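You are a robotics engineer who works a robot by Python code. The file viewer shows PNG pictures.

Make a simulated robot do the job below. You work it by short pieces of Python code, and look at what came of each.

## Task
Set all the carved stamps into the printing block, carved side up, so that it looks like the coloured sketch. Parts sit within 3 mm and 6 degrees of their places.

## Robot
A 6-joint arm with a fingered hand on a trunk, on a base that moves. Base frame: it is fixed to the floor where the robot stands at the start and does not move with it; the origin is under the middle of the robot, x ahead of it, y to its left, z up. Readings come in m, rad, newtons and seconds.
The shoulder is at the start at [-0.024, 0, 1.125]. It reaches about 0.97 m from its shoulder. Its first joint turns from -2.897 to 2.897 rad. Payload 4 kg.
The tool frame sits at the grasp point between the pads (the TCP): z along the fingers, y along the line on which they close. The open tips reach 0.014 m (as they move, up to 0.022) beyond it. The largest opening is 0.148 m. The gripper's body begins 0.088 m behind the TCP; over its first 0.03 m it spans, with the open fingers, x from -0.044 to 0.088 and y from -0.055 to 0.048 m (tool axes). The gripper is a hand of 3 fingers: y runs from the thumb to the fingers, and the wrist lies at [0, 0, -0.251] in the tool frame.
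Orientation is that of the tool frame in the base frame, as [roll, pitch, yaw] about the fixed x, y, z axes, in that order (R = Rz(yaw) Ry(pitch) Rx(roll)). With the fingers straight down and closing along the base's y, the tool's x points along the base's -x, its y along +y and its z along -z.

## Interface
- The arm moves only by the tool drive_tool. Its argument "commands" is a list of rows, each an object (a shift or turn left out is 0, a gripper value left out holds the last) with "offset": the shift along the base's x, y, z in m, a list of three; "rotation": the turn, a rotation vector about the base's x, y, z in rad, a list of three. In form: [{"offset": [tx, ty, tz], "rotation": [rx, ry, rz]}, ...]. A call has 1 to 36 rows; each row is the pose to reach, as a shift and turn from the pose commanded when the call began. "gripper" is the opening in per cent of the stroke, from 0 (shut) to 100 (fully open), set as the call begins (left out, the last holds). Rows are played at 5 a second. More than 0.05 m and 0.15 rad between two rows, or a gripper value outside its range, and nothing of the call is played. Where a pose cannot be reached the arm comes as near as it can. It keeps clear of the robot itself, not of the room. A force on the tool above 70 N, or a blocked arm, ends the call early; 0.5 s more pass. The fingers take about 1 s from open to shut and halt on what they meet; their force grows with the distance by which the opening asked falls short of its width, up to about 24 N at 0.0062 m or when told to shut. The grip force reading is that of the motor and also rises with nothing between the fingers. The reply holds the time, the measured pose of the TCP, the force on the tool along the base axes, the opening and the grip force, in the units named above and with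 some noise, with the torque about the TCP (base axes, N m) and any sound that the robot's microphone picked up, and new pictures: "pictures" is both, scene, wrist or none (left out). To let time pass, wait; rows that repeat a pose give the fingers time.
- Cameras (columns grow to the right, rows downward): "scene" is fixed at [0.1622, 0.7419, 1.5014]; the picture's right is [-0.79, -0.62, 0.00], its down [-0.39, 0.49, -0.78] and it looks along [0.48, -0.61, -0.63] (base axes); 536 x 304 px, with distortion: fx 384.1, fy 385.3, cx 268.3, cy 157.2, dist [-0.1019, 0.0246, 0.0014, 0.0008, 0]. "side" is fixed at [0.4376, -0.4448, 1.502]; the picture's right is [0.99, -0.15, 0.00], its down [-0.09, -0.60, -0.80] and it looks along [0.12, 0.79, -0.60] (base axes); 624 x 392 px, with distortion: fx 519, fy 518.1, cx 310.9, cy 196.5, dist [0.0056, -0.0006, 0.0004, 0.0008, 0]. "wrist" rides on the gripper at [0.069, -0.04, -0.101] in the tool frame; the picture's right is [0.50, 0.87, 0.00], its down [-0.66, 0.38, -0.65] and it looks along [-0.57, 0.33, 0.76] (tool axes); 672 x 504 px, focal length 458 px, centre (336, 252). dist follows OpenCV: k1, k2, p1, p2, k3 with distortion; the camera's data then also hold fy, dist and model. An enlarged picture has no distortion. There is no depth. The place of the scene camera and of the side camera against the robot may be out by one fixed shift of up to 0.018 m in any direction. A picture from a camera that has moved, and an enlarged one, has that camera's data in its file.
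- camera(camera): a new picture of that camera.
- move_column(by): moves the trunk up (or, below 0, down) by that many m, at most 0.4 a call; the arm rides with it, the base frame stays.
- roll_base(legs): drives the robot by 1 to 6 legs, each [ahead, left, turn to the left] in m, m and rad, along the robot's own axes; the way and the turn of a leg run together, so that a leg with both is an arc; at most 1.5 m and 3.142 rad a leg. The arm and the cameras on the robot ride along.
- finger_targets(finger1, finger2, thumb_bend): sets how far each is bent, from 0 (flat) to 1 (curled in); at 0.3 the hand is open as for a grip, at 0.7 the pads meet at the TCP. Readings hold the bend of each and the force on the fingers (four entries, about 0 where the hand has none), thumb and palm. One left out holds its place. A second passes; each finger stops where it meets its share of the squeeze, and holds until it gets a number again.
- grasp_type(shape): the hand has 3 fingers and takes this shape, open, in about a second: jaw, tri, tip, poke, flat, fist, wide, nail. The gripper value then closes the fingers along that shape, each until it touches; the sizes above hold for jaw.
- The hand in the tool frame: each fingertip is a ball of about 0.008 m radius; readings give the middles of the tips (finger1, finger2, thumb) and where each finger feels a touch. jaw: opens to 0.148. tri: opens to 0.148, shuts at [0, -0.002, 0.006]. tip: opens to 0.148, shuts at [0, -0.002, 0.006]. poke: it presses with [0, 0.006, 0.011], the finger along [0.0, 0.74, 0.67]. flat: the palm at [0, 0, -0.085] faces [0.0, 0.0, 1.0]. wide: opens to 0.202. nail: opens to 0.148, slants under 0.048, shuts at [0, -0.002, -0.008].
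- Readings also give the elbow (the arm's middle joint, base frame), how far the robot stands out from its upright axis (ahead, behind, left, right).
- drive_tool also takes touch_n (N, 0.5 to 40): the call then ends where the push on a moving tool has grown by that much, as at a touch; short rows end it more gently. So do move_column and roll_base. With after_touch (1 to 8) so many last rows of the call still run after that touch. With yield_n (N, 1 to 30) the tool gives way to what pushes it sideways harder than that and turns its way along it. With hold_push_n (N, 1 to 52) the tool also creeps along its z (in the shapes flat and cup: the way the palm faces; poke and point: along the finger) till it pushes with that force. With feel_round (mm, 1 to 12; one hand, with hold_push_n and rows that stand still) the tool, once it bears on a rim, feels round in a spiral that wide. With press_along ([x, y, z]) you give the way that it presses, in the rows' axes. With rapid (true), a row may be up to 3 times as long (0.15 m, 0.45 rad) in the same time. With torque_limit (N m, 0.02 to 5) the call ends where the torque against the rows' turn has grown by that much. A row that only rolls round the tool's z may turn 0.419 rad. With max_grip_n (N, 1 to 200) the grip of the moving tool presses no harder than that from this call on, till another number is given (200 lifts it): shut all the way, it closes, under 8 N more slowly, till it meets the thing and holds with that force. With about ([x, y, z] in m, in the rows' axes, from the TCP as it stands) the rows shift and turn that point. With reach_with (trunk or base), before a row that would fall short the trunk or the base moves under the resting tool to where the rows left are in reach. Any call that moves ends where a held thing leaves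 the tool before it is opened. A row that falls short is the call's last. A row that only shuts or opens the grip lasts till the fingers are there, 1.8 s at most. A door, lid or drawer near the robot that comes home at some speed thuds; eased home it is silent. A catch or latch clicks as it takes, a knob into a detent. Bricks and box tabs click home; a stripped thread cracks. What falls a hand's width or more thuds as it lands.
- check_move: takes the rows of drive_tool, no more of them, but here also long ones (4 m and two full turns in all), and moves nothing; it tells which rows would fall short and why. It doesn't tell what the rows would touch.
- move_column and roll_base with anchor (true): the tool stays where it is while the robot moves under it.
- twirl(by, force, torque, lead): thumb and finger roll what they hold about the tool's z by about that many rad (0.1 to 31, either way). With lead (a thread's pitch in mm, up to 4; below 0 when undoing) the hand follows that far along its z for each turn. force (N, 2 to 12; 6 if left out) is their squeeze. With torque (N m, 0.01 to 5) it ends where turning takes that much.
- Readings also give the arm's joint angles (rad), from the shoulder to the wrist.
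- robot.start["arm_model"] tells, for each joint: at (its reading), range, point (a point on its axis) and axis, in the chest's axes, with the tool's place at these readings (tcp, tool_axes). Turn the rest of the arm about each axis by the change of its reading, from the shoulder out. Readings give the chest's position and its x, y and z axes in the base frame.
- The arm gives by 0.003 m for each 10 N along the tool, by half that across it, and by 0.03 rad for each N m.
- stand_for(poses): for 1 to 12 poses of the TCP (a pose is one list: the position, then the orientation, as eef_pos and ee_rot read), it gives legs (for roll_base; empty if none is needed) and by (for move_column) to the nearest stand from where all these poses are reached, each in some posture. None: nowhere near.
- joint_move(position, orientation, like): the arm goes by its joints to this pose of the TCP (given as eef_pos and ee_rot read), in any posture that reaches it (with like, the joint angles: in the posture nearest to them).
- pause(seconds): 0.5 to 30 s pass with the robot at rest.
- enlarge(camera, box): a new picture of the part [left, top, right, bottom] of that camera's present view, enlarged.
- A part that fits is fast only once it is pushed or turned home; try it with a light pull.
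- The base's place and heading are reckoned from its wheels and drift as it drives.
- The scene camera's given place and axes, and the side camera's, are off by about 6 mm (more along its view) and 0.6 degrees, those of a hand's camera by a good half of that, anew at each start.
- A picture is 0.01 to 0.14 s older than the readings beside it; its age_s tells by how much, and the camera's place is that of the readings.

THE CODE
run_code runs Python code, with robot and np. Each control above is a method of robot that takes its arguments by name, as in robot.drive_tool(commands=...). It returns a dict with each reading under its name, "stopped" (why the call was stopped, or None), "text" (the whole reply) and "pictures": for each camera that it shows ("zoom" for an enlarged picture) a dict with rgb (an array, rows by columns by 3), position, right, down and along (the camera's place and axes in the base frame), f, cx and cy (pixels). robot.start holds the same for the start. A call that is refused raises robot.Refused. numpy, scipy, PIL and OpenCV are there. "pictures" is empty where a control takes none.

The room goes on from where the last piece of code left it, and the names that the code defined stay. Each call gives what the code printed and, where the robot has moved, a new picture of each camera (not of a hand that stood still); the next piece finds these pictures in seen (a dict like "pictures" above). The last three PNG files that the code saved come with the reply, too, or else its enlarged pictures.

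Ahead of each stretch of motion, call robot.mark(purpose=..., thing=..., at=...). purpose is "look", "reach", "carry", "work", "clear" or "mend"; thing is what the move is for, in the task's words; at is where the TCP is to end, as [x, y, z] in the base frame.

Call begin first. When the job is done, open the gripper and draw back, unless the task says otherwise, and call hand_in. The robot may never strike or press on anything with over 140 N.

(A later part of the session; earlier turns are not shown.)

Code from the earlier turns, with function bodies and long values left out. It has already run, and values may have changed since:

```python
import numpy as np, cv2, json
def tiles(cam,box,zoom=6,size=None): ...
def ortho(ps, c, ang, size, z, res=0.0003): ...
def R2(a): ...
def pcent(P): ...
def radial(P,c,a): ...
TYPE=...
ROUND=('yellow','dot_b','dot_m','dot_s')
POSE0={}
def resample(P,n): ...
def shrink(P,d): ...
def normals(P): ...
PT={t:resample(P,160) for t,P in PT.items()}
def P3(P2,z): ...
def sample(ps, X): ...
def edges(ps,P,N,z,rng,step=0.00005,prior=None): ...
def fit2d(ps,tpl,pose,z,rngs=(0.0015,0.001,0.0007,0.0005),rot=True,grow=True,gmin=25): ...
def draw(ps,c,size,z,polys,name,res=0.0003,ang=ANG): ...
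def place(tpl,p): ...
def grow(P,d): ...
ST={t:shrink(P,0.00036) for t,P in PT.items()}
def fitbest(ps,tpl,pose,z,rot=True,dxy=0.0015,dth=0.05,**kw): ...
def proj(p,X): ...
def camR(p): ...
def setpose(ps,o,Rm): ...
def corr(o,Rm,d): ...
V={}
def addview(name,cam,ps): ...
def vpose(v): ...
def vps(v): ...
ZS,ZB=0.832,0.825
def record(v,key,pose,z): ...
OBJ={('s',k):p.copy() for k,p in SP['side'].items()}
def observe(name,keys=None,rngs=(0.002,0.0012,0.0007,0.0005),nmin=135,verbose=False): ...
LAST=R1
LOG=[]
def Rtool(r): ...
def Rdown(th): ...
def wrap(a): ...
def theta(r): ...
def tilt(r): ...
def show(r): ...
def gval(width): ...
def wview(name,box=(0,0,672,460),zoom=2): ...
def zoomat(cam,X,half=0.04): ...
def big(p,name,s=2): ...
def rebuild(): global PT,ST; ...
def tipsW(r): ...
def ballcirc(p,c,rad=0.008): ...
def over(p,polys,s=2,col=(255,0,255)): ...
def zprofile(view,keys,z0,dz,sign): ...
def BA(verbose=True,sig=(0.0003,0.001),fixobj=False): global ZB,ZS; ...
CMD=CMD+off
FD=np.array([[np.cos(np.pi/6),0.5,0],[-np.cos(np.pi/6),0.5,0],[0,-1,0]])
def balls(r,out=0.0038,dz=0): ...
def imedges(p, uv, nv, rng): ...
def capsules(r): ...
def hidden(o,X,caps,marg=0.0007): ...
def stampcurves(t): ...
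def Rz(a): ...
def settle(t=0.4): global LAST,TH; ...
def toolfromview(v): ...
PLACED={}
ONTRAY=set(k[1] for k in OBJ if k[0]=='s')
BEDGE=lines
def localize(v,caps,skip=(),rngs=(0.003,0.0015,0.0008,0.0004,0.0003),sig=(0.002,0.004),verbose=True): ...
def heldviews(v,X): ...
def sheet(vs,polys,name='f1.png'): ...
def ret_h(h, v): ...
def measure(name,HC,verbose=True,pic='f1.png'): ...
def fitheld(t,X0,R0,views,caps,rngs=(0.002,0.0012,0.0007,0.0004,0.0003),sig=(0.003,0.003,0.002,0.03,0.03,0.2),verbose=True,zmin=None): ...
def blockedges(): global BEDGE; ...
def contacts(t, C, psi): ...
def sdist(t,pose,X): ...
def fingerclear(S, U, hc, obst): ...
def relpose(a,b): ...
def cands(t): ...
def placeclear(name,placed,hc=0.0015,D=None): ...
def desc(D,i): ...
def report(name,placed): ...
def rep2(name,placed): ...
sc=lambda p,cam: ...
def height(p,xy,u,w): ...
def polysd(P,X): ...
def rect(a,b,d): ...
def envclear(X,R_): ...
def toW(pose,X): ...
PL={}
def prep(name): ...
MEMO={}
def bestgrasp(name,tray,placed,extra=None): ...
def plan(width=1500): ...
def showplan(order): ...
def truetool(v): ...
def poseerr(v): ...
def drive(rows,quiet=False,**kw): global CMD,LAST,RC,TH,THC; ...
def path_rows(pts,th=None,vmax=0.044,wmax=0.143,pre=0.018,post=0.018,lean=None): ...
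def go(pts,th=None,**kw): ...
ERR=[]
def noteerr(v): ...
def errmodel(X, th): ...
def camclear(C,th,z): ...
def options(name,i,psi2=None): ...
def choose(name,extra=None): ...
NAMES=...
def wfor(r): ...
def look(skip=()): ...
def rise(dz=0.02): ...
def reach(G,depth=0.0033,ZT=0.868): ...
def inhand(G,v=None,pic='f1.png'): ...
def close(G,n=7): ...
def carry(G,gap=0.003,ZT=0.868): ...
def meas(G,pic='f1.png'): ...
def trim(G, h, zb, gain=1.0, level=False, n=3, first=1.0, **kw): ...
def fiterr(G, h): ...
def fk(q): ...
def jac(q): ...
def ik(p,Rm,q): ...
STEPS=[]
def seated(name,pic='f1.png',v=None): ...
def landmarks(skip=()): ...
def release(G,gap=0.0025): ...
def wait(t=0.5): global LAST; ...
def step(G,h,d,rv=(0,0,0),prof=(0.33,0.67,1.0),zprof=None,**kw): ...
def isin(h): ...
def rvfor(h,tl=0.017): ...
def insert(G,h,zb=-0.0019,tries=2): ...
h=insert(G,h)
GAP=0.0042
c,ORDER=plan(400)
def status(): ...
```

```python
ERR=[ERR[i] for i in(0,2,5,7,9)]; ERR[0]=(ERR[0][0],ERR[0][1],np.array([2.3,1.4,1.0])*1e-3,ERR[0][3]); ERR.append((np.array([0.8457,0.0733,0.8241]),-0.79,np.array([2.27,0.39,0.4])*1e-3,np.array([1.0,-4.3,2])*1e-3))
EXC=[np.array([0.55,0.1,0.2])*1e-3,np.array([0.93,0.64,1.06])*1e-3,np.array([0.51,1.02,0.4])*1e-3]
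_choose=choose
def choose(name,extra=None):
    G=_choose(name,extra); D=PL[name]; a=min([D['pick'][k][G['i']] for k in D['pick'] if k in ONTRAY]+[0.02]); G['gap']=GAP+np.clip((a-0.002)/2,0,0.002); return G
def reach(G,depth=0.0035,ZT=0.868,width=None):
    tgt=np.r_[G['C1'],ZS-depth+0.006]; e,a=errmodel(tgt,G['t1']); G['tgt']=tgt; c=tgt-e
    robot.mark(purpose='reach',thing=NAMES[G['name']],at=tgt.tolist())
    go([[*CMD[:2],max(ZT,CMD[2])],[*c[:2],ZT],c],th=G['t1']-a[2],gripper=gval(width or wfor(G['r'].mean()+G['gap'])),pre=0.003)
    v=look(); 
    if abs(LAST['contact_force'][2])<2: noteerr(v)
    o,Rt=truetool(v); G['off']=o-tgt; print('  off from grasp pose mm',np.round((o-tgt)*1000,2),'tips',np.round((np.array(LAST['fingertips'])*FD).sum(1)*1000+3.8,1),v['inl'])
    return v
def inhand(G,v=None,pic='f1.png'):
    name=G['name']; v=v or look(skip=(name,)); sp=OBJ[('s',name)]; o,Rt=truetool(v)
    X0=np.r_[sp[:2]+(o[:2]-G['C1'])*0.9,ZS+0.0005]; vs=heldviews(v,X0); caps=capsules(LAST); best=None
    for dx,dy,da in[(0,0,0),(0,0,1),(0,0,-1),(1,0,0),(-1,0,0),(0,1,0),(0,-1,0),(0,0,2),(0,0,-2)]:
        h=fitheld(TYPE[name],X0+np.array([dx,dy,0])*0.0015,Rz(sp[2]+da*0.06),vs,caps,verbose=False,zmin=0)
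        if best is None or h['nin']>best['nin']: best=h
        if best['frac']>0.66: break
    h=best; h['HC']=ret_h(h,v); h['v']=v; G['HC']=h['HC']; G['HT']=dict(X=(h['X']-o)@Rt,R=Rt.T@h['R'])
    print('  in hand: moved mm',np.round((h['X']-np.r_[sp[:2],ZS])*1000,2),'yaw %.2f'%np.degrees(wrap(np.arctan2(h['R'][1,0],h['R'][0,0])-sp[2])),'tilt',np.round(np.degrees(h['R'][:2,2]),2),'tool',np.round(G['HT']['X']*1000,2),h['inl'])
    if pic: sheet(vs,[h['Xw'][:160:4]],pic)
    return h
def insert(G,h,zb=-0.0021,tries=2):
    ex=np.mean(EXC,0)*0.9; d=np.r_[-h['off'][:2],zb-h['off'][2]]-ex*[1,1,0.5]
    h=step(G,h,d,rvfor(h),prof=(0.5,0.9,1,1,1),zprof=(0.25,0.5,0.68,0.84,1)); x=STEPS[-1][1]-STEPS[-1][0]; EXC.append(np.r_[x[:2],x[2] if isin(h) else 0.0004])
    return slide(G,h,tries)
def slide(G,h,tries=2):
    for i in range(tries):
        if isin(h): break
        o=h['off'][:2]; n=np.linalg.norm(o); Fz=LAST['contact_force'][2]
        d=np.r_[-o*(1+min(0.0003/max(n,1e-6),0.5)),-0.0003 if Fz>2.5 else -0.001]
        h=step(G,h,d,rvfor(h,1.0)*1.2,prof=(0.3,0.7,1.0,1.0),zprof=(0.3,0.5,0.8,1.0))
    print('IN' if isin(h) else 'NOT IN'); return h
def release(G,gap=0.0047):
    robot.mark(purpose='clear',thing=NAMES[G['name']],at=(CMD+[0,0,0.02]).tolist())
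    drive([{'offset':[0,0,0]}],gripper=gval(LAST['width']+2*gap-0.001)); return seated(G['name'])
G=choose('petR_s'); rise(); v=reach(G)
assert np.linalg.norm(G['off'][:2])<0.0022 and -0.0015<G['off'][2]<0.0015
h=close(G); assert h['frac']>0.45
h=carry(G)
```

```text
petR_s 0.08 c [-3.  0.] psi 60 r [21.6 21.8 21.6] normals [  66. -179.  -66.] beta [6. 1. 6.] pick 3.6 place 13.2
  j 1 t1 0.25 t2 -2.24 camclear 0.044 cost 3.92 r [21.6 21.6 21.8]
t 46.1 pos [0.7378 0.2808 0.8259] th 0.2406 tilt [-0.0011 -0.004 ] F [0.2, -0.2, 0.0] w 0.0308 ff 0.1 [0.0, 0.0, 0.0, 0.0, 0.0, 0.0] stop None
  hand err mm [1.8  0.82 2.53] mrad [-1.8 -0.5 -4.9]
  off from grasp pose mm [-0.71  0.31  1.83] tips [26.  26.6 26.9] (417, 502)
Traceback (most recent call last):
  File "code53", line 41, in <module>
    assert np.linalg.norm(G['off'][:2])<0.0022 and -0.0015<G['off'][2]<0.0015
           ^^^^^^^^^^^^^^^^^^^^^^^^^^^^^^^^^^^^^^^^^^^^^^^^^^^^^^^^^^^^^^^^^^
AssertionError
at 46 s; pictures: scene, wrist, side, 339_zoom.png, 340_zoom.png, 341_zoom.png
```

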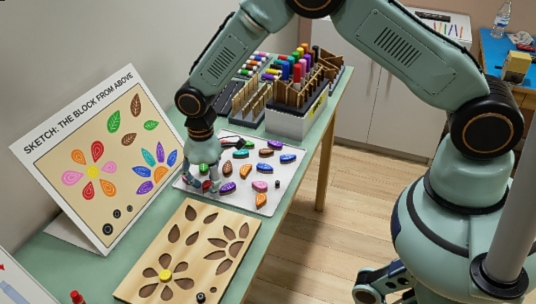

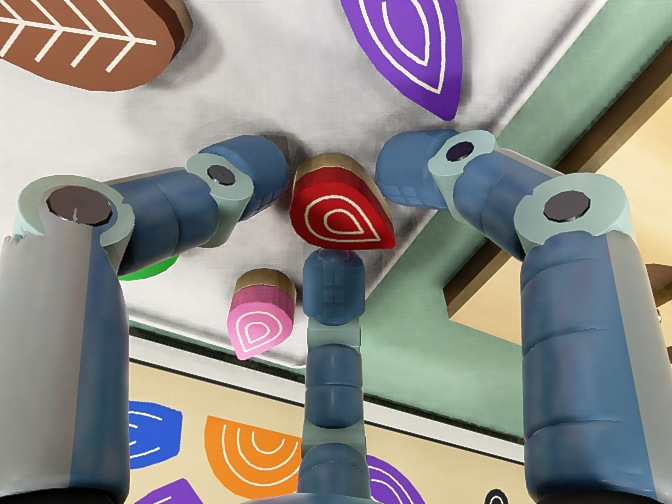

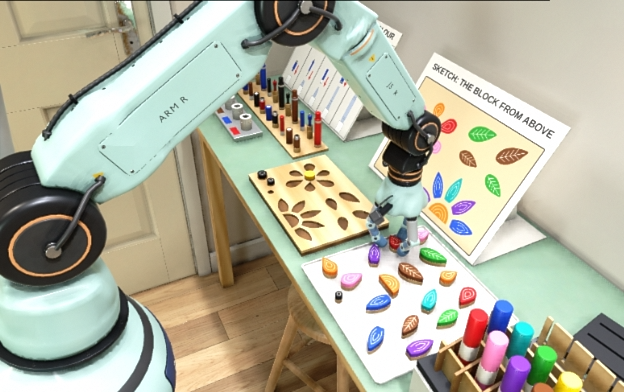

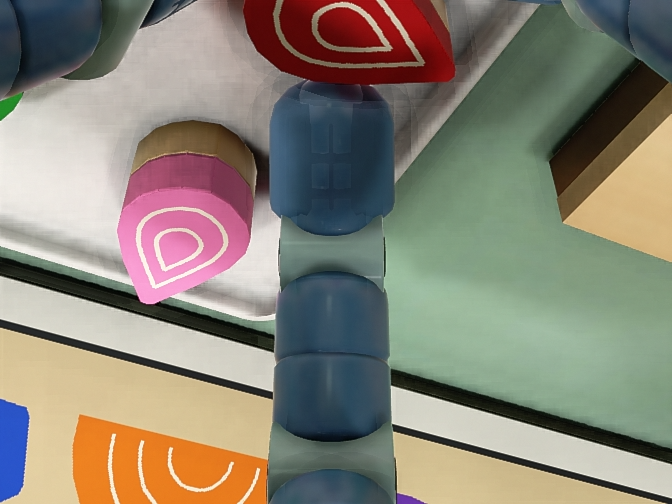

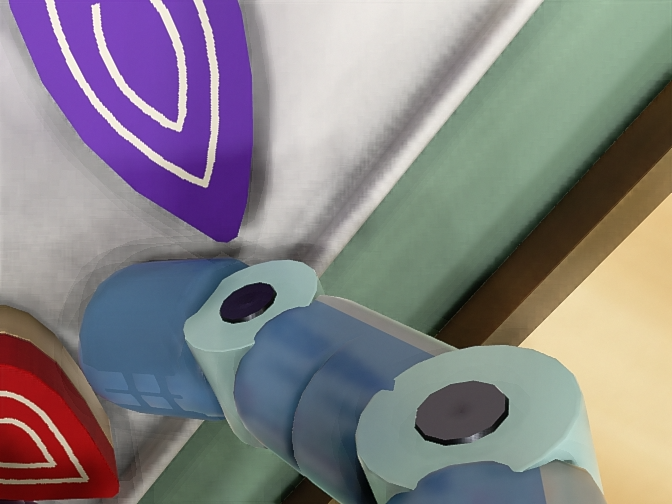

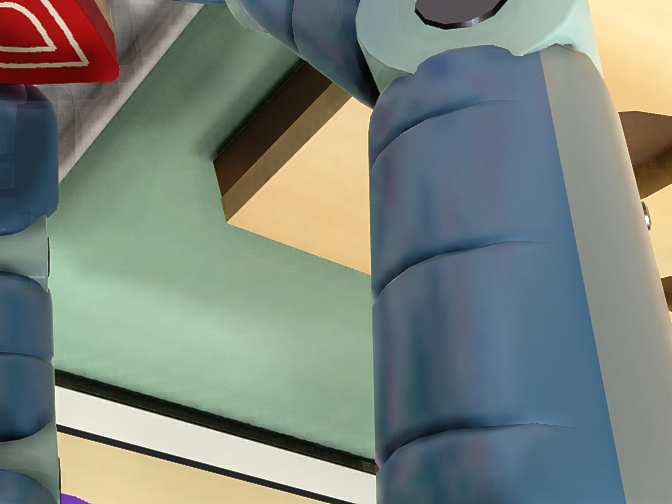

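```python
def close(G,n=7):
    off=G['off'].copy(); d=np.zeros(3)
    if np.linalg.norm(off[:2])>0.0018 or off[2]>0.0009 or off[2]<-0.0018: d=-off*0.9
    r=drive([{'offset':d.tolist()}]*(2 if d.any() else 1),gripper=0,max_grip_n=n); print('  tips',np.round((np.array(r['fingertips'])*FD).sum(1)*1000+3.8,1),'z',np.round(np.array(r['fingertips'])[:,2]*1000,1))
    ff=np.array(r['finger forces'])[[0,1,4]]; h=inhand(G); assert ff.min()>1.5,ff
    assert h['frac']>0.45 and G['HT']['X'][2]<0.0048
    return h
h=close(G); print(LAST['fingertips'],LAST['touch'])
h=carry(G)
```

```text
t 47.0 pos [0.7378 0.2797 0.8229] th 0.2396 tilt [-0.0011 -0.004 ] F [0.7, 0.5, 0.6] w 0.0197 ff 6.7 [2.4, 2.5, 0.0, 0.0, 2.4, 0.0] stop None
  tips [22.9 24.  22.3] z [6.  6.2 5.8]
  in hand: moved mm [-0.69  0.24 -0.15] yaw -0.91 tilt [-0.93 -0.67] tool [0.12 3.73 2.15] ['222/237', '148/217', '123/188']
[[0.0161, 0.0103, 0.006], [-0.0172, 0.0107, 0.0062], [0.0007, -0.0185, 0.0058]] [[0.0111, 0.0073, 0.006], [-0.011, 0.0066, 0.0057], [-0.0008, -0.0109, 0.0062]]
t 51.9 pos [0.5773 0.557  0.8409] th -2.2266 tilt [0.0014 0.0027] F [0.2, -0.5, -0.8] w 0.0212 ff 7.1 [6.4, 5.6, 0.1, 0.0, 5.5, 0.0] stop None
  tips [22.  22.9 21. ] z [5.2 5.  6. ]
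  OFF mm [1.93 1.5  5.09] dyaw 1.61 tilt [-0.28  0.26] zrange [5.  5.2] slip [0.12 0.41 1.3 ] ['195/227', '70/99', '95/102'] (955, 1096) tool-cmd [ 2.01 -1.13  1.86]
  hand err mm [ 2.01 -1.13  1.86] mrad [-0.7 -0.5  2.2]
at 52 s; pictures: scene, wrist, side, f1.png
```

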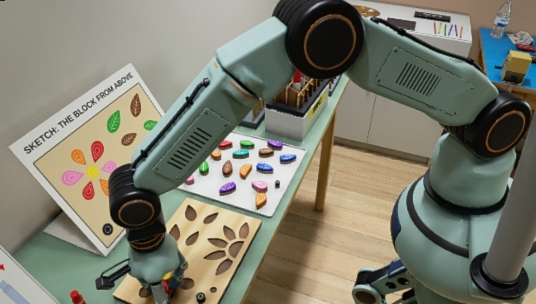

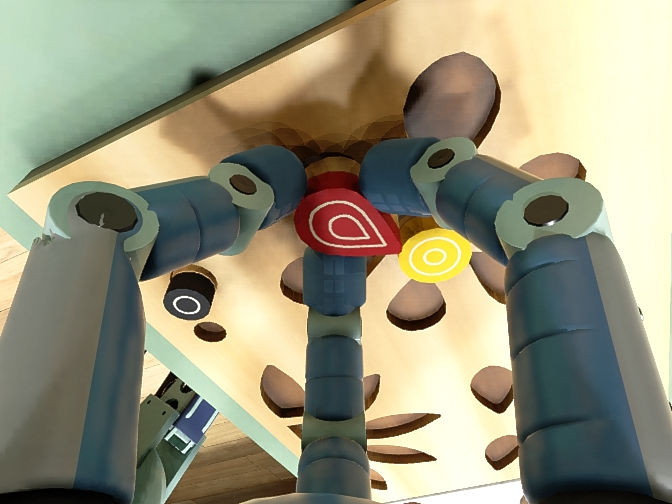

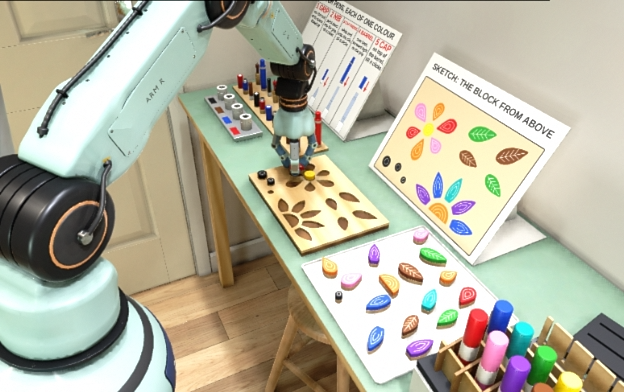

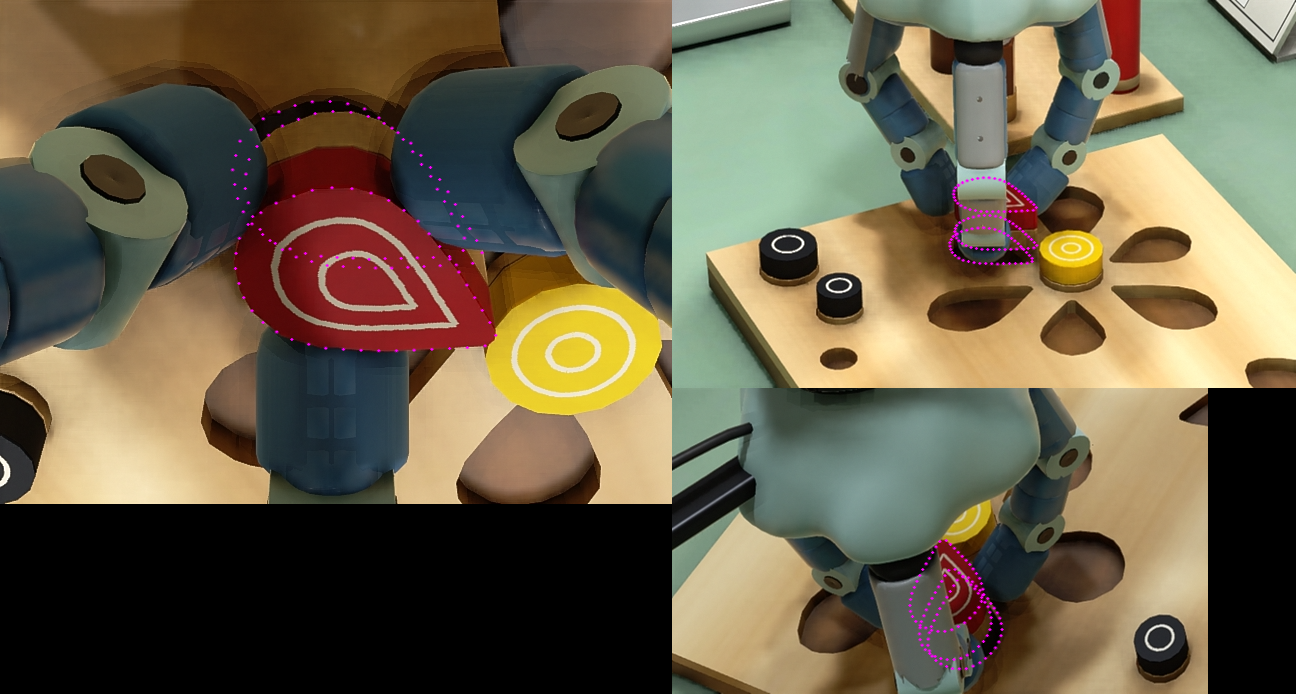

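```python
h=insert(G,h)
if isin(h): hs=release(G)
```

```text
t 53.1 pos [0.5736 0.5549 0.836 ] th -2.2526 tilt [0.0021 0.0035] F [2.8, 0.7, 3.5] w 0.0216 ff 7.2 [7.7, 6.2, 0.0, 0.0, 4.7, 0.0] stop None
  OFF mm [-0.33 -0.31 -0.89] dyaw -0.45 tilt [0.25 0.63] zrange [-1.  -0.8] slip [0.84 0.13 0.4 ] ['136/174', '59/83', '59/82'] (973, 1127) tool-cmd [ 1.59 -0.94  2.92]
  asked [-2.47 -1.94 -7.44] got [-2.89 -1.74 -6.38] fit 0.44
t 53.9 pos [0.5739 0.5558 0.8321] th -2.2446 tilt [0.0014 0.0027] F [0.2, 0.2, 0.9] w 0.0216 ff 6.7 [7.0, 6.1, 0.0, 0.0, 5.1, 0.0] stop None
  OFF mm [-0.57 -0.12 -2.81] dyaw -0.11 tilt [-0.13  0.88] zrange [-3.  -2.6] slip [-0.2  -0.18 -0.1 ] ['168/187', '61/84', '74/84'] (911, 1053) tool-cmd [ 0.94 -0.96  1.4 ]
  asked [ 0.48  0.43 -0.3 ] got [-0.17  0.41 -1.82] fit 0.58
IN
t 54.9 pos [0.5738 0.556  0.8322] th -2.2446 tilt [0.0014 0.0027] F [0.0, 0.5, 0.5] w 0.0287 ff 0.0 [0.1, 0.3, 0.0, 0.0, 0.2, 0.0] stop None
petR_s SEATED top offset mm [-0.45  0.13  0.21] dyaw -0.32 tilt [ 0.19 -0.62] ['199/208', '35/90', '65/80']
at 55 s; pictures: scene, wrist, side, f1.png
```

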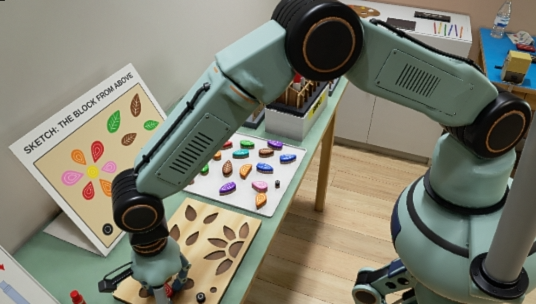

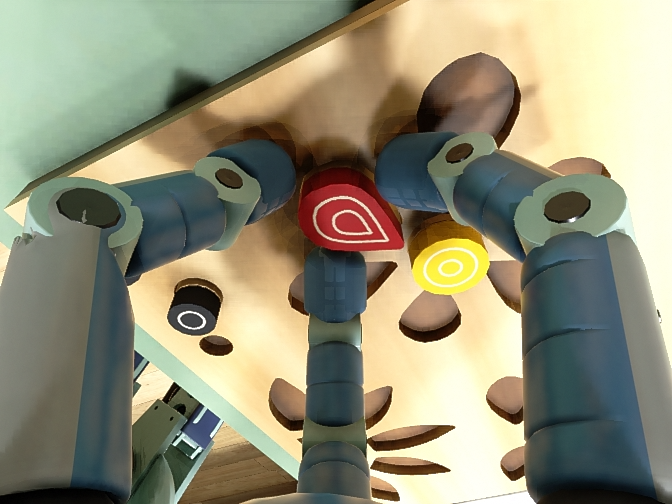

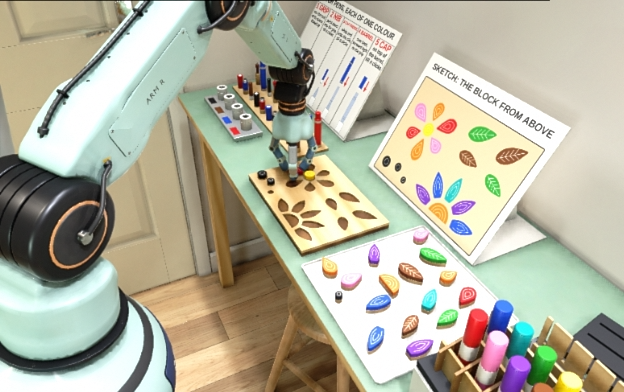

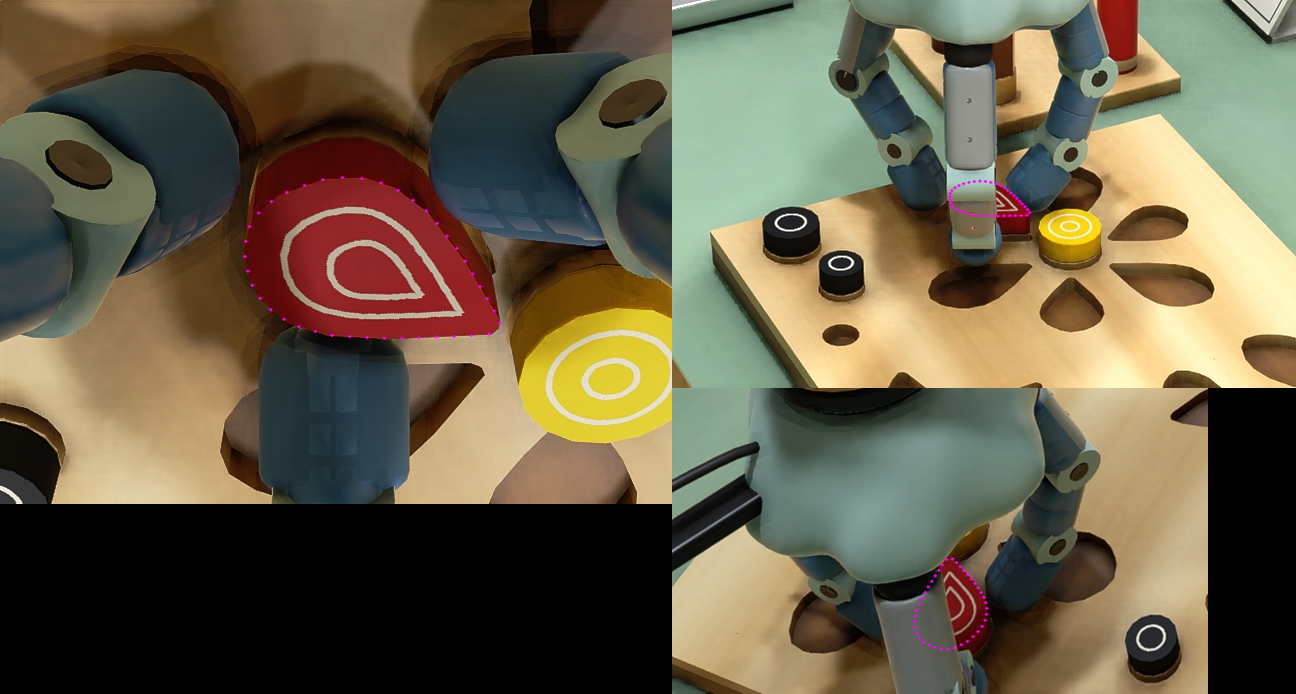

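```python
def blockcheck(update=True):
    global BEDGE
    ps=setpose(tiles('side',[240,148,398,262]),*vpose(V['side'])); A=[];b=[]; c=np.mean([OBJ[('p',k)][:2] for k in POSE0],0)
    for a_,b_ in BEDGE:
        t=np.linspace(0.05,0.95,100); d=(b_-a_)/np.linalg.norm(b_-a_); n=np.array([d[1],-d[0]]); P=a_+np.outer(t,b_-a_)
        e,Gr,ok=edges(ps,P,np.tile(n,(100,1)),ZB,0.002); ok&=Gr>25; L=P-c
        A.append(np.c_[np.tile(n,(100,1)),L[:,0]*n[1]-L[:,1]*n[0]][ok]); b.append(e[ok])
    A=np.vstack(A); b=np.concatenate(b); w=np.ones(len(b))
    for it in range(15): x=np.linalg.lstsq(A*w[:,None],b*w,rcond=None)[0]; r=b-A@x; w=1/(1+(r/0.0001)**2)**0.75
    print('  block moved mm',np.round(x[:2]*1000,2),'mrad %.2f'%(x[2]*1000),'inl',int((abs(r)<0.00015).sum()))
    if update and (np.linalg.norm(x[:2])>0.00012 or abs(x[2])>0.001) and (abs(r)<0.00015).sum()>220:
        f=lambda p:c+(p-c)@R2(x[2]).T+x[:2]
        for k in POSE0:
            OBJ[('p',k)]=np.r_[f(OBJ[('p',k)][:2]),OBJ[('p',k)][2]+x[2]]
            if PLACED.get(k) is not None: PLACED[k]=np.r_[f(PLACED[k][:2]),PLACED[k][2]+x[2]]
        BEDGE=[(f(a_),f(b_)) for a_,b_ in BEDGE]; print('  block pose updated')
def traycheck():
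    ps=setpose(tiles('side',[297,220,505,390]),*vpose(V['side'])); out=[]
    for k in sorted(ONTRAY):
        p=OBJ[('s',k)]; r=fitbest(ps,ST[TYPE[k]],p,ZS,rot=k not in ROUND,rngs=(0.0015,0.001,0.0006,0.0005))
        if r is None or r[3]<135: out.append(k+' unseen'); continue
        q=r[0]
        if np.linalg.norm(q[:2]-p[:2])>0.0003 or abs(q[2]-p[2])>0.015: out.append('%s moved %s'%(k,np.round((q-p)*1000,1))); OBJ[('s',k)]=q
    print('  tray:',out or 'unchanged')
def close(G,n=7):
    off=G['off'].copy(); d=np.zeros(3)
    if np.linalg.norm(off[:2])>0.0018 or off[2]>0.0009 or off[2]<-0.0018: d=-off*0.9
    r=drive([{'offset':d.tolist()}]*(6 if d.any() else 1),gripper=0,max_grip_n=n); print('  tips',np.round((np.array(r['fingertips'])*FD).sum(1)*1000+3.8,1),'z',np.round(np.array(r['fingertips'])[:,2]*1000,1),'touch',r.get('touch'))
    ff=np.array(r['finger forces'])[[0,1,4]]; h=inhand(G); assert ff.min()>1.5,ff
    assert h['frac']>0.45 and G['HT']['X'][2]<0.0048
    return h
traycheck()
G=choose('leafG_b'); rise(); v=reach(G); blockcheck()
assert np.linalg.norm(G['off'][:2])<0.003 and abs(G['off'][2])<0.003 and abs(LAST['contact_force'][2])<3
h=close(G)
```

```text
tray: unchanged
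leafG_b 0.92 c [-6.5  1.5] psi 48 r [25.6 26.6 25.1] normals [ 70. 156. -82.] beta [22. 12. 10.] pick 7.8 place 20.0
  j 1 t1 -2.53 t2 -2.62 camclear 0.048 cost 2.06 r [25.6 25.1 26.6]
  j 2 t1 -0.43 t2 -0.53 camclear 0.159 cost 2.68 r [26.6 25.6 25.1]
t 59.1 pos [0.7903 0.2417 0.8237] th -2.5236 tilt [0.0013 0.0016] F [0.0, 0.2, -0.4] w 0.0422 ff 0.1 [0.0, 0.0, 0.0, 0.1, 0.0, 0.0] stop None
  hand err mm [ 0.68 -1.54  2.63] mrad [-2.2 -0.5  2.4]
  off from grasp pose mm [-2.93 -2.3   0.57] tips [33.3 30.8 33. ] (789, 868)
  block moved mm [-0.12  0.45] mrad -0.12 inl 343
  block pose updated
Traceback (most recent call last):
  File "code56", line 35, in <module>
    assert np.linalg.norm(G['off'][:2])<0.003 and abs(G['off'][2])<0.003 and abs(LAST['contact_force'][2])<3
           ^^^^^^^^^^^^^^^^^^^^^^^^^^^^^^^^^^^^^^^^^^^^^^^^^^^^^^^^^^^^^^^^^^^^^^^^^^^^^^^^^^^^^^^^^^^^^^^^^
AssertionError
at 59 s; pictures: scene, wrist, side, 413_zoom.png, 414_zoom.png, 415_zoom.png
```

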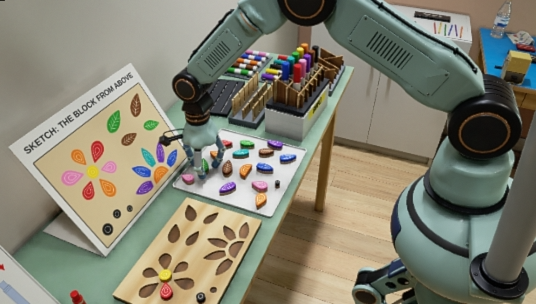

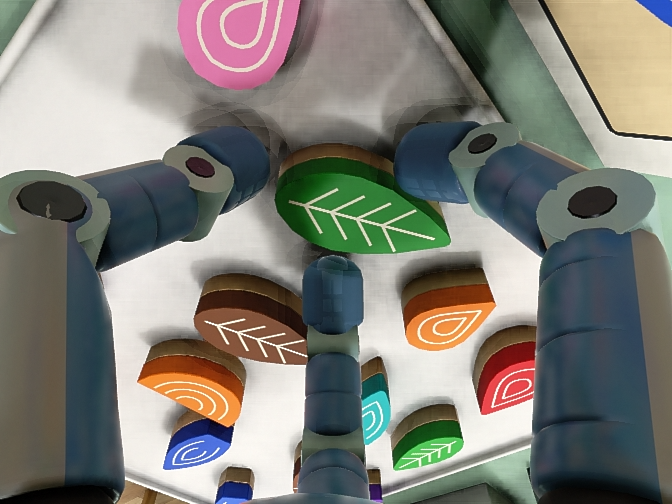

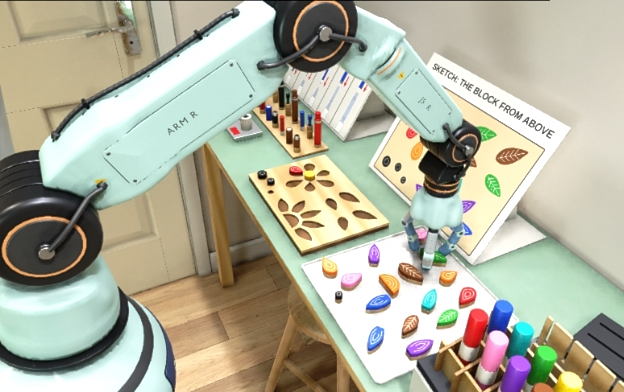

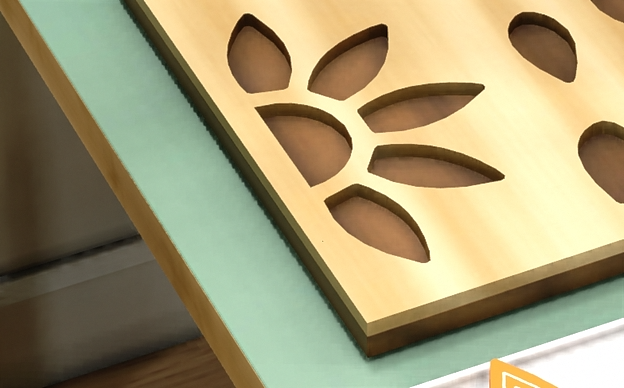

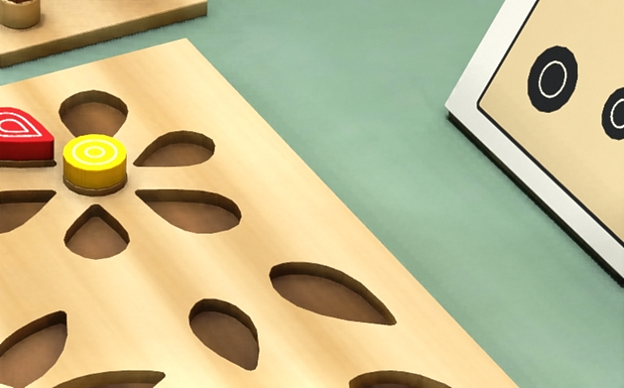

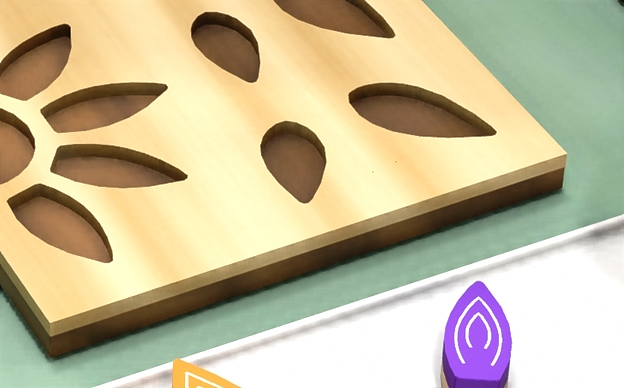

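```python
def blockmove(x,c):
    global BEDGE
    f=lambda p:c+(p-c)@R2(x[2]).T+x[:2]
    for k in POSE0:
        OBJ[('p',k)]=np.r_[f(OBJ[('p',k)][:2]),OBJ[('p',k)][2]+x[2]]
        if PLACED.get(k) is not None: PLACED[k]=np.r_[f(PLACED[k][:2]),PLACED[k][2]+x[2]]
    BEDGE=[(f(a_),f(b_)) for a_,b_ in BEDGE]
def blocktrack(views,caps,skip=(),c=None,thr=0.0001,verbose=False,extra=()):
    X,Tn=landmarks(set(skip)|ONTRAY-set()) if False else landmarks(skip); s=(X[:,1]-0.3*X[:,0]>0.112); X,Tn=X[s],Tn[s]
    c=np.mean([OBJ[('p',k)][:2] for k in POSE0],0) if c is None else c; x=np.zeros(3); sg=np.array([0.0005,0.0005,0.002])
    geo=lambda x:np.c_[c+(X[:,:2]-c)@R2(x[2]).T+x[:2],X[:,2]]
    vis=[~hidden(p['position'],X,list(caps)+list(extra),0.002) for p in views]
    for rng in(0.0012,0.0006,0.0004):
        Js=[];es=[]; Xw=geo(x)
        for p,s0 in zip(views,vis):
            uv=proj(p,Xw); H,W=p['rgb'].shape[:2]; s=s0&(uv[:,0]>8)&(uv[:,0]<W-8)&(uv[:,1]>8)&(uv[:,1]<H-8)
            if s.sum()<5: continue
            uv=uv[s]; tv=proj(p,Xw[s]+Tn[s]*1e-4)-uv; tv/=np.linalg.norm(tv,axis=1)[:,None]; nv=np.stack([tv[:,1],-tv[:,0]],1); sc=p['f']/((Xw[s]-p['position'])@p['along'])
            e,Gr,ok=imedges(p,uv,nv,rng*sc); ok&=Gr>8
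            J=np.stack([((proj(p,geo(x+np.eye(3)[j]*1e-5)[s])-uv)*nv).sum(1)/1e-5 for j in range(3)],1); Js.append((J/sc[:,None])[ok]); es.append((e/sc)[ok])
        if not Js: return
        J=np.vstack(Js); e=np.concatenate(es); w=np.ones(len(e))
        for it in range(12):
            dx=np.linalg.lstsq(np.vstack([J*w[:,None]/0.0003,np.diag(1/sg)]),np.r_[e*w/0.0003,-x/sg],rcond=None)[0]; res=e-J@dx; w=1/(1+(res/0.0001)**2)**0.75
        x=x+dx
    n=int((abs(res)<0.00015).sum()); upd=n>200 and (np.linalg.norm(x[:2])>thr or abs(x[2])>thr*12)
    if verbose or upd: print('  block shift mm',np.round(x[:2]*1000,2),'mrad %.2f'%(x[2]*1000),'inl',n,len(res),'updated' if upd else '')
    if upd: blockmove(x,c)
def blockcheck():
    ps=setpose(tiles('side',[240,148,398,262]),*vpose(V['side'])); blocktrack(ps,capsules(LAST),verbose=True,thr=0.00005); return ps
ps=blockcheck()
for k in('leafG_b','leafB_b','half','ray1','petR_b','dot_s'):
    q,d,e,n=fitbest(ps,PT[TYPE[k]],OBJ[('p',k)],ZB,rot=k not in ROUND,rngs=(0.001,0.0006,0.0005)); print(k,np.round((q-OBJ[('p',k)])*1000,2),n)
def errmodel(X,th):
    def F(X,t):
        x,y=(X[0]-0.65)/0.2,(X[1]-0.35)/0.2; c,s=np.cos(t),np.sin(t)
        return np.array([[10,0,0,c*.7,-s*.7,x*.7,y*.7,0,0,0,0],[0,10,0,s*.7,c*.7,0,0,x*.7,y*.7,0,0],[0,0,10,0,0,0,0,0,0,x*.5,y*.5]])
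    A=np.vstack([F(e[0],e[1]) for e in ERR]); b=np.concatenate([e[2] for e in ERR])*1000
    w=np.linalg.solve(A.T@A/0.9**2+np.eye(11),A.T@b/0.9**2)
    return F(X,th)@w/1000,np.mean([e[3] for e in ERR],0)
print([np.round((e[2]-errmodel(e[0],e[1])[0])*1000,1) for e in ERR])
def centre(G,prof=(0.5,0.9,1.0),zprof=None):
    d=-G['off']; drive([{'offset':(d*[f,f,g]).tolist()} for f,g in zip(prof,zprof or prof)]); v=look(); o,Rt=truetool(v); G['off']=o-G['tgt']; print('  off from grasp pose mm',np.round(G['off']*1000,2),v['inl']); return v
centre(G); h=close(G)
```

```text
block shift mm [ 0.11 -0.49] mrad 0.49 inl 5166 6679 updated
leafG_b [0.06 0.13 0.98] 160
leafB_b [ 0.04  0.01 -0.55] 160
half [-0.03  0.05  0.17] 160
ray1 [ 0.01  0.05 -0.97] 160
petR_b [0.03 0.11 1.95] 160
dot_s [0.04 0.04 0.  ] 160
[array([ 0.2,  0.9, -0.1]), array([-0.5,  0.6,  0.4]), array([ 1.5, -0.1, -1. ]), array([-0.7, -0.9, -0.5]), array([-1. , -0.9, -0.4]), array([-0.3, -0. , -0.9]), array([0.1, 0.6, 1.1]), array([1.3, 0.8, 0.3]), array([-0.7, -0.8,  1.2])]
t 60.1 pos [0.7924 0.244  0.8227] th -2.5236 tilt [0.0013 0.0016] F [0.5, -0.1, 0.6] w 0.0422 ff 0.0 [0.1, 0.1, 0.1, 0.1, 0.0, 0.0] stop None
  off from grasp pose mm [-0.08  0.   -1.62] (813, 881)
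t 61.2 pos [0.7924 0.2439 0.8227] th -2.5236 tilt [0.0013 0.0016] F [0.4, -0.2, 0.7] w 0.0296 ff 6.9 [4.4, 6.3, 0.0, 0.0, 4.0, 0.0] stop None
  tips [24.5 26.3 25.2] z [4.8 5.8 5.3] touch [[0.0119, 0.0087, 0.0052], [-0.0137, 0.0093, 0.0065], [-0.0015, -0.0152, 0.0048]]
  in hand: moved mm [ 0.41 -0.64  0.53] yaw -0.95 tilt [-0.31 -0.66] tool [0.08 7.39 0.44] ['200/229', '156/178', '77/128']
at 61 s; pictures: scene, wrist, side, f1.png
```

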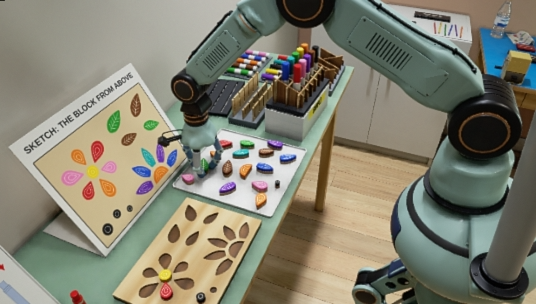

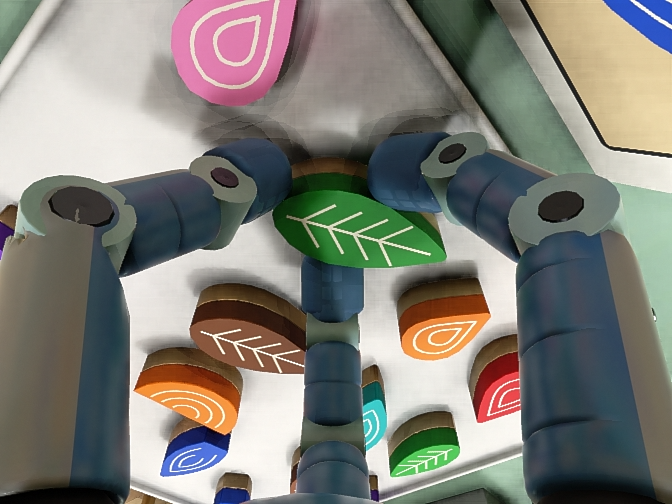

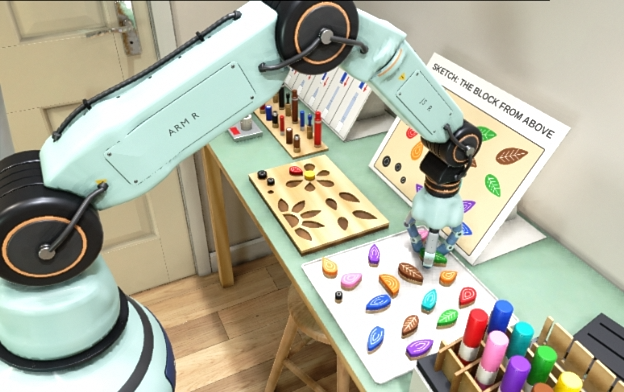

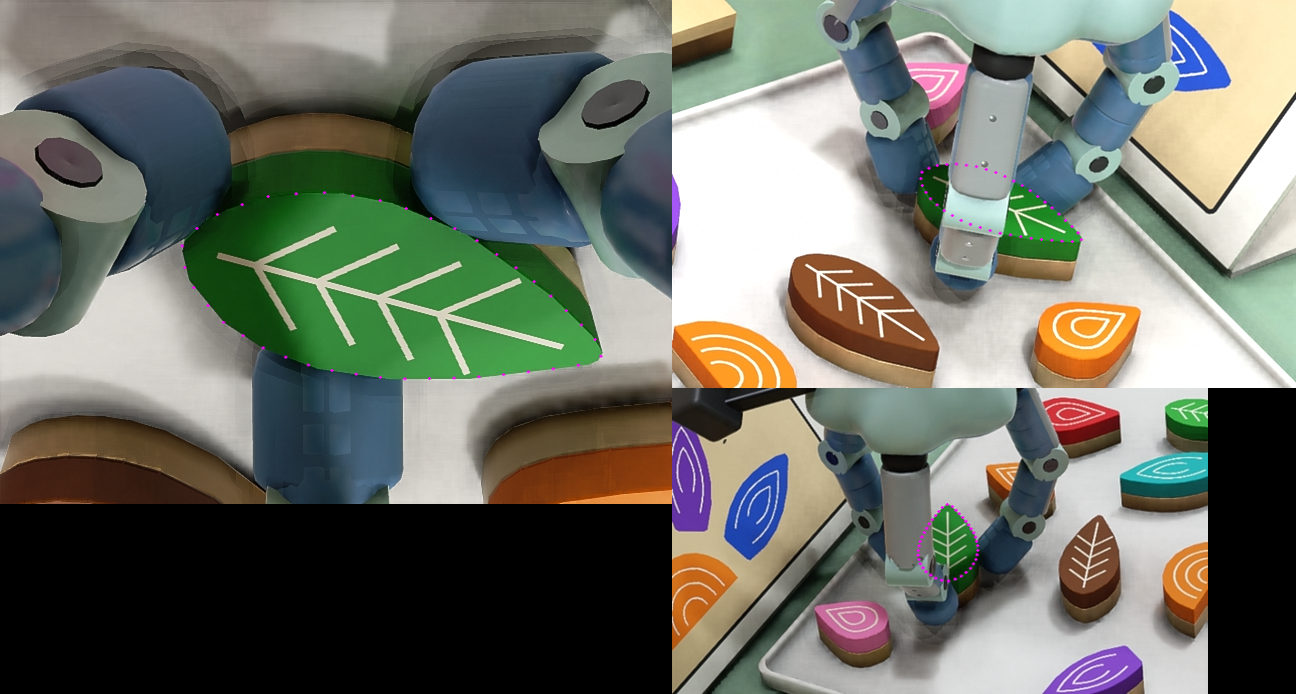

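```python
for k in POSE0:
    Q=[];an=[]
    for n in('side','scene','w1'):
        if ('p',k) in V[n]['obs']:
            o,Rm=vpose(V[n]); q=[]
            for ob in V[n]['obs'][('p',k)]: d=Rm@np.r_[ob,1]; q.append(o+d*(ZB-o[2])/d[2])
            Q.append(q[0][:2]); an.append(np.arctan2(*(q[1]-q[0])[1::-1]))
    new=np.r_[np.mean(Q,0),0 if k in ROUND else an[0]+np.mean(wrap(np.array(an)-an[0]))]
    if PLACED.get(k) is not None: PLACED[k][:2]+=new[:2]-OBJ[('p',k)][:2]
    OBJ[('p',k)]=new
def edgeoff(ps):
    out=[]
    for a_,b_ in BEDGE:
        t=np.linspace(0.05,0.95,100); d=(b_-a_)/np.linalg.norm(b_-a_); n=np.array([d[1],-d[0]]); e,Gr,ok=edges(ps,a_+np.outer(t,b_-a_),np.tile(n,(100,1)),ZB,0.0012); ok&=Gr>25
        out.append(np.round([np.median(e[ok&(t<.5)])*1000,np.median(e[ok&(t>.5)])*1000],2))
    return out
blockedges(); print(edgeoff(vps(V['side']))); print(edgeoff(vps(V['scene']))); print(edgeoff(vps(V['w1']))); print(edgeoff(ps))
h=carry(G); h=insert(G,h)
if isin(h): hs=release(G)
```

```text
[array([-0.25, -0.4 ]), array([-0.05, -0.  ]), array([0.45, 0.5 ]), array([-0., -0.])]
[array([  nan, -0.45]), array([0.05, 0.15]), array([0.5 , 0.45]), array([ 0.05, -0.  ])]
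[array([nan,  1.]), array([-0.  ,  0.05]), array([0.4, 0.5]), array([-0.  , -0.65])]
[array([-0.25, -0.4 ]), array([-0., -0.]), array([0.45, 0.55]), array([-0., -0.])]
t 63.9 pos [0.6776 0.4524 0.8386] th -2.6036 tilt [-0.0007 -0.0046] F [0.0, -0.5, -0.4] w 0.03 ff 7.2 [5.4, 5.3, 0.0, 0.0, 1.4, 0.1] stop None
  tips [25.2 22.9 21.8] z [5.1 4.  4.2]
  OFF mm [ 3.76 -1.02  2.86] dyaw 1.19 tilt [ 2.7  -1.44] zrange [1.4 4.1] slip [ 3.68 -2.71 -0.34] ['176/200', '113/181', '108/179'] (1030, 1082) tool-cmd [1.79 0.01 1.72]
  hand err mm [1.79 0.01 1.72] mrad [-6.3  2.9  1.3]
t 65.3 pos [0.6725 0.4516 0.8343] th -2.6249 tilt [ 0.0485 -0.0225] F [1.3, 1.7, 3.2] w 0.0285 ff 6.6 [7.6, 6.3, 0.0, 0.1, 1.1, 0.0] stop None
  OFF mm [-0.21 -1.03 -0.57] dyaw 2.23 tilt [1.19 1.42] zrange [-1.  -0.2] slip [0.96 0.41 0.52] ['139/157', '106/148', '100/140'] (985, 1023) tool-cmd [ 1.34 -0.55  2.98]
  asked [-4.78  1.18 -5.75] got [-5.23  0.62 -4.48] fit 1.06
t 66.7 pos [0.6715 0.4536 0.8321] th -2.6709 tilt [ 0.0474 -0.0247] F [0.3, 0.0, 2.9] w 0.0286 ff 5.3 [3.0, 2.8, 0.0, 0.0, 3.3, 0.1] stop None
  OFF mm [-0.69 -0.13 -2.26] dyaw -0.63 tilt [-1.13  2.21] zrange [-3.3 -1. ] slip [-0.49  0.55 -0.46] ['144/162', '111/156', '119/163'] (954, 1007) tool-cmd [ 0.34 -1.28  2.03]
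  asked [ 0.71  1.68 -0.3 ] got [-0.29  0.96 -1.26] fit 0.61
IN
t 67.8 pos [0.6715 0.4535 0.8319] th -2.6719 tilt [ 0.0474 -0.0248] F [0.9, -0.7, 2.0] w 0.0365 ff 0.1 [0.0, 0.0, 0.0, 0.0, 2.0, 0.1] stop None
leafG_b SEATED top offset mm [-0.19 -0.04 -0.07] dyaw -0.82 tilt [0.25 0.23] ['160/184', '117/173', '144/186']
at 68 s; pictures: scene, wrist, side, f1.png
```

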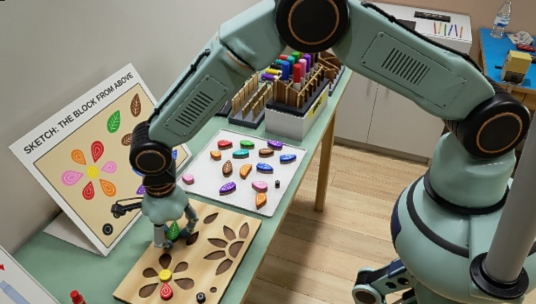

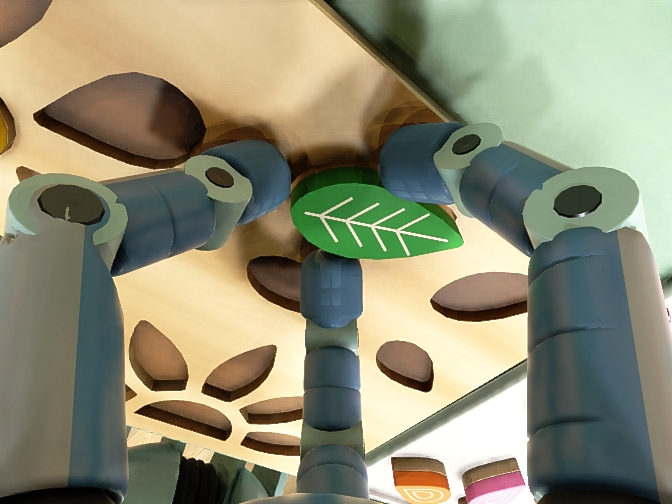

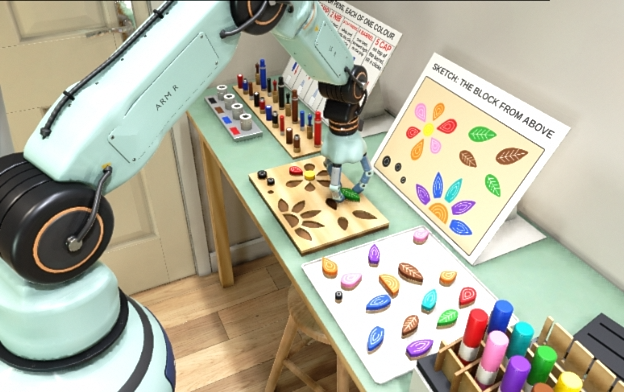

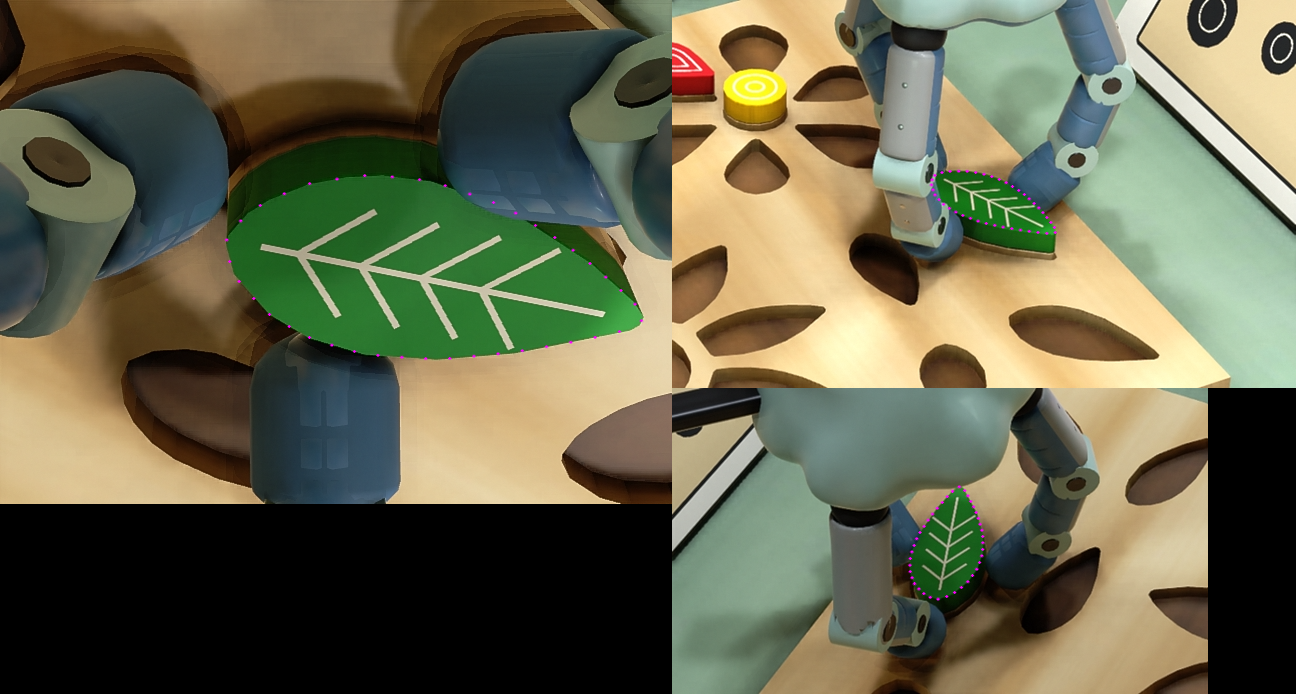

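```python
FT=np.stack([-FD[:,1],FD[:,0],FD[:,2]],1)
def fing(r):
    t=np.array(r['fingertips']); s='rad %s tan %s z %s F %s'%(np.round((t*FD).sum(1)*1000+3.8,1),np.round((t*FT).sum(1)*1000,1),np.round(t[:,2]*1000,1),np.array(r['finger forces'])[[0,1,4]])
    if r.get('touch') is not None: s+=' touch(rad,tan,z) '+str([None if q is None else np.round([(np.array(q)-t[i])@FD[i]*1000,(np.array(q)-t[i])@FT[i]*1000,(q[2]-t[i][2])*1000],1).tolist() for i,q in enumerate(r['touch'])])
    return s
for r in LOG[-6:]: print(r['time_s'],fing(r),r['finger_force'],r['bend'])
# better block edges: take the median offset seen by both fixed cameras
new=[]
for (a_,b_),o in zip(BEDGE,[-0.00038,0,0.00048,0]):
    d=(b_-a_)/np.linalg.norm(b_-a_); n=np.array([d[1],-d[0]]); new.append((a_+n*o,b_+n*o))
BEDGE=new; print([np.linalg.norm((BEDGE[i][0]+BEDGE[i][1])/2-(BEDGE[i+2][0]+BEDGE[i+2][1])/2) for i in(0,1)]); print(edgeoff(vps(V['side'])))
```

```text
60.1 rad [33.3 30.8 33. ] tan [ 1.  -0.4  0.1] z [6.  6.4 5.6] F [0.1 0.1 0. ] 0.0 [0.59, 0.59, 0.58]
61.2 rad [24.5 26.3 25.2] tan [-0.2  0.2 -0.3] z [4.8 5.8 5.3] F [4.4 6.3 4. ] touch(rad,tan,z) [[-6.0, 1.8, 0.4], [-6.0, -1.4, 0.7], [-6.2, -1.2, -0.5]] 6.9 [0.64, 0.62, 0.62]
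63.9 rad [25.2 22.9 21.8] tan [ 0.2  0.7 -0.1] z [5.1 4.  4.2] F [5.4 5.3 1.4] touch(rad,tan,z) [[-3.8, 2.3, 0.9], [-3.5, -1.9, -0.4], [-5.0, -1.5, -0.1]] 7.2 [0.63, 0.64, 0.62]
65.3 rad [25.2 23.  21.8] tan [-0.8  0.1 -0.1] z [4.3 5.  4.2] F [7.6 6.3 1.1] touch(rad,tan,z) [[-2.5, 2.4, 2.1], [-4.6, -2.3, 0.6], [-6.9, -0.6, -0.1]] 6.6 [0.63, 0.65, 0.63]
66.7 rad [24.2 23.3 21.8] tan [-1.6  1.3 -0.1] z [4.8 4.7 4.2] F [3.  2.8 3.3] touch(rad,tan,z) [[-2.0, 3.1, 1.2], [-4.0, -2.7, 0.4], [1.4, -2.1, 6.8]] 5.3 [0.63, 0.64, 0.62]
67.8 rad [29.  27.5 26.8] tan [-2.2  1.2 -0.3] z [4.3 4.9 4.1] F [0. 0. 2.] touch(rad,tan,z) [None, None, [-0.2, -3.9, 8.6]] 0.1 [0.61, 0.62, 0.61]
[np.float64(0.2897871730545834), np.float64(0.19997369317717942)]
[array([ 0.05, -0.05]), array([-0.05, -0.  ]), array([-0.  ,  0.05]), array([-0., -0.])]
at 68 s; pictures: none, as the robot has not moved
```

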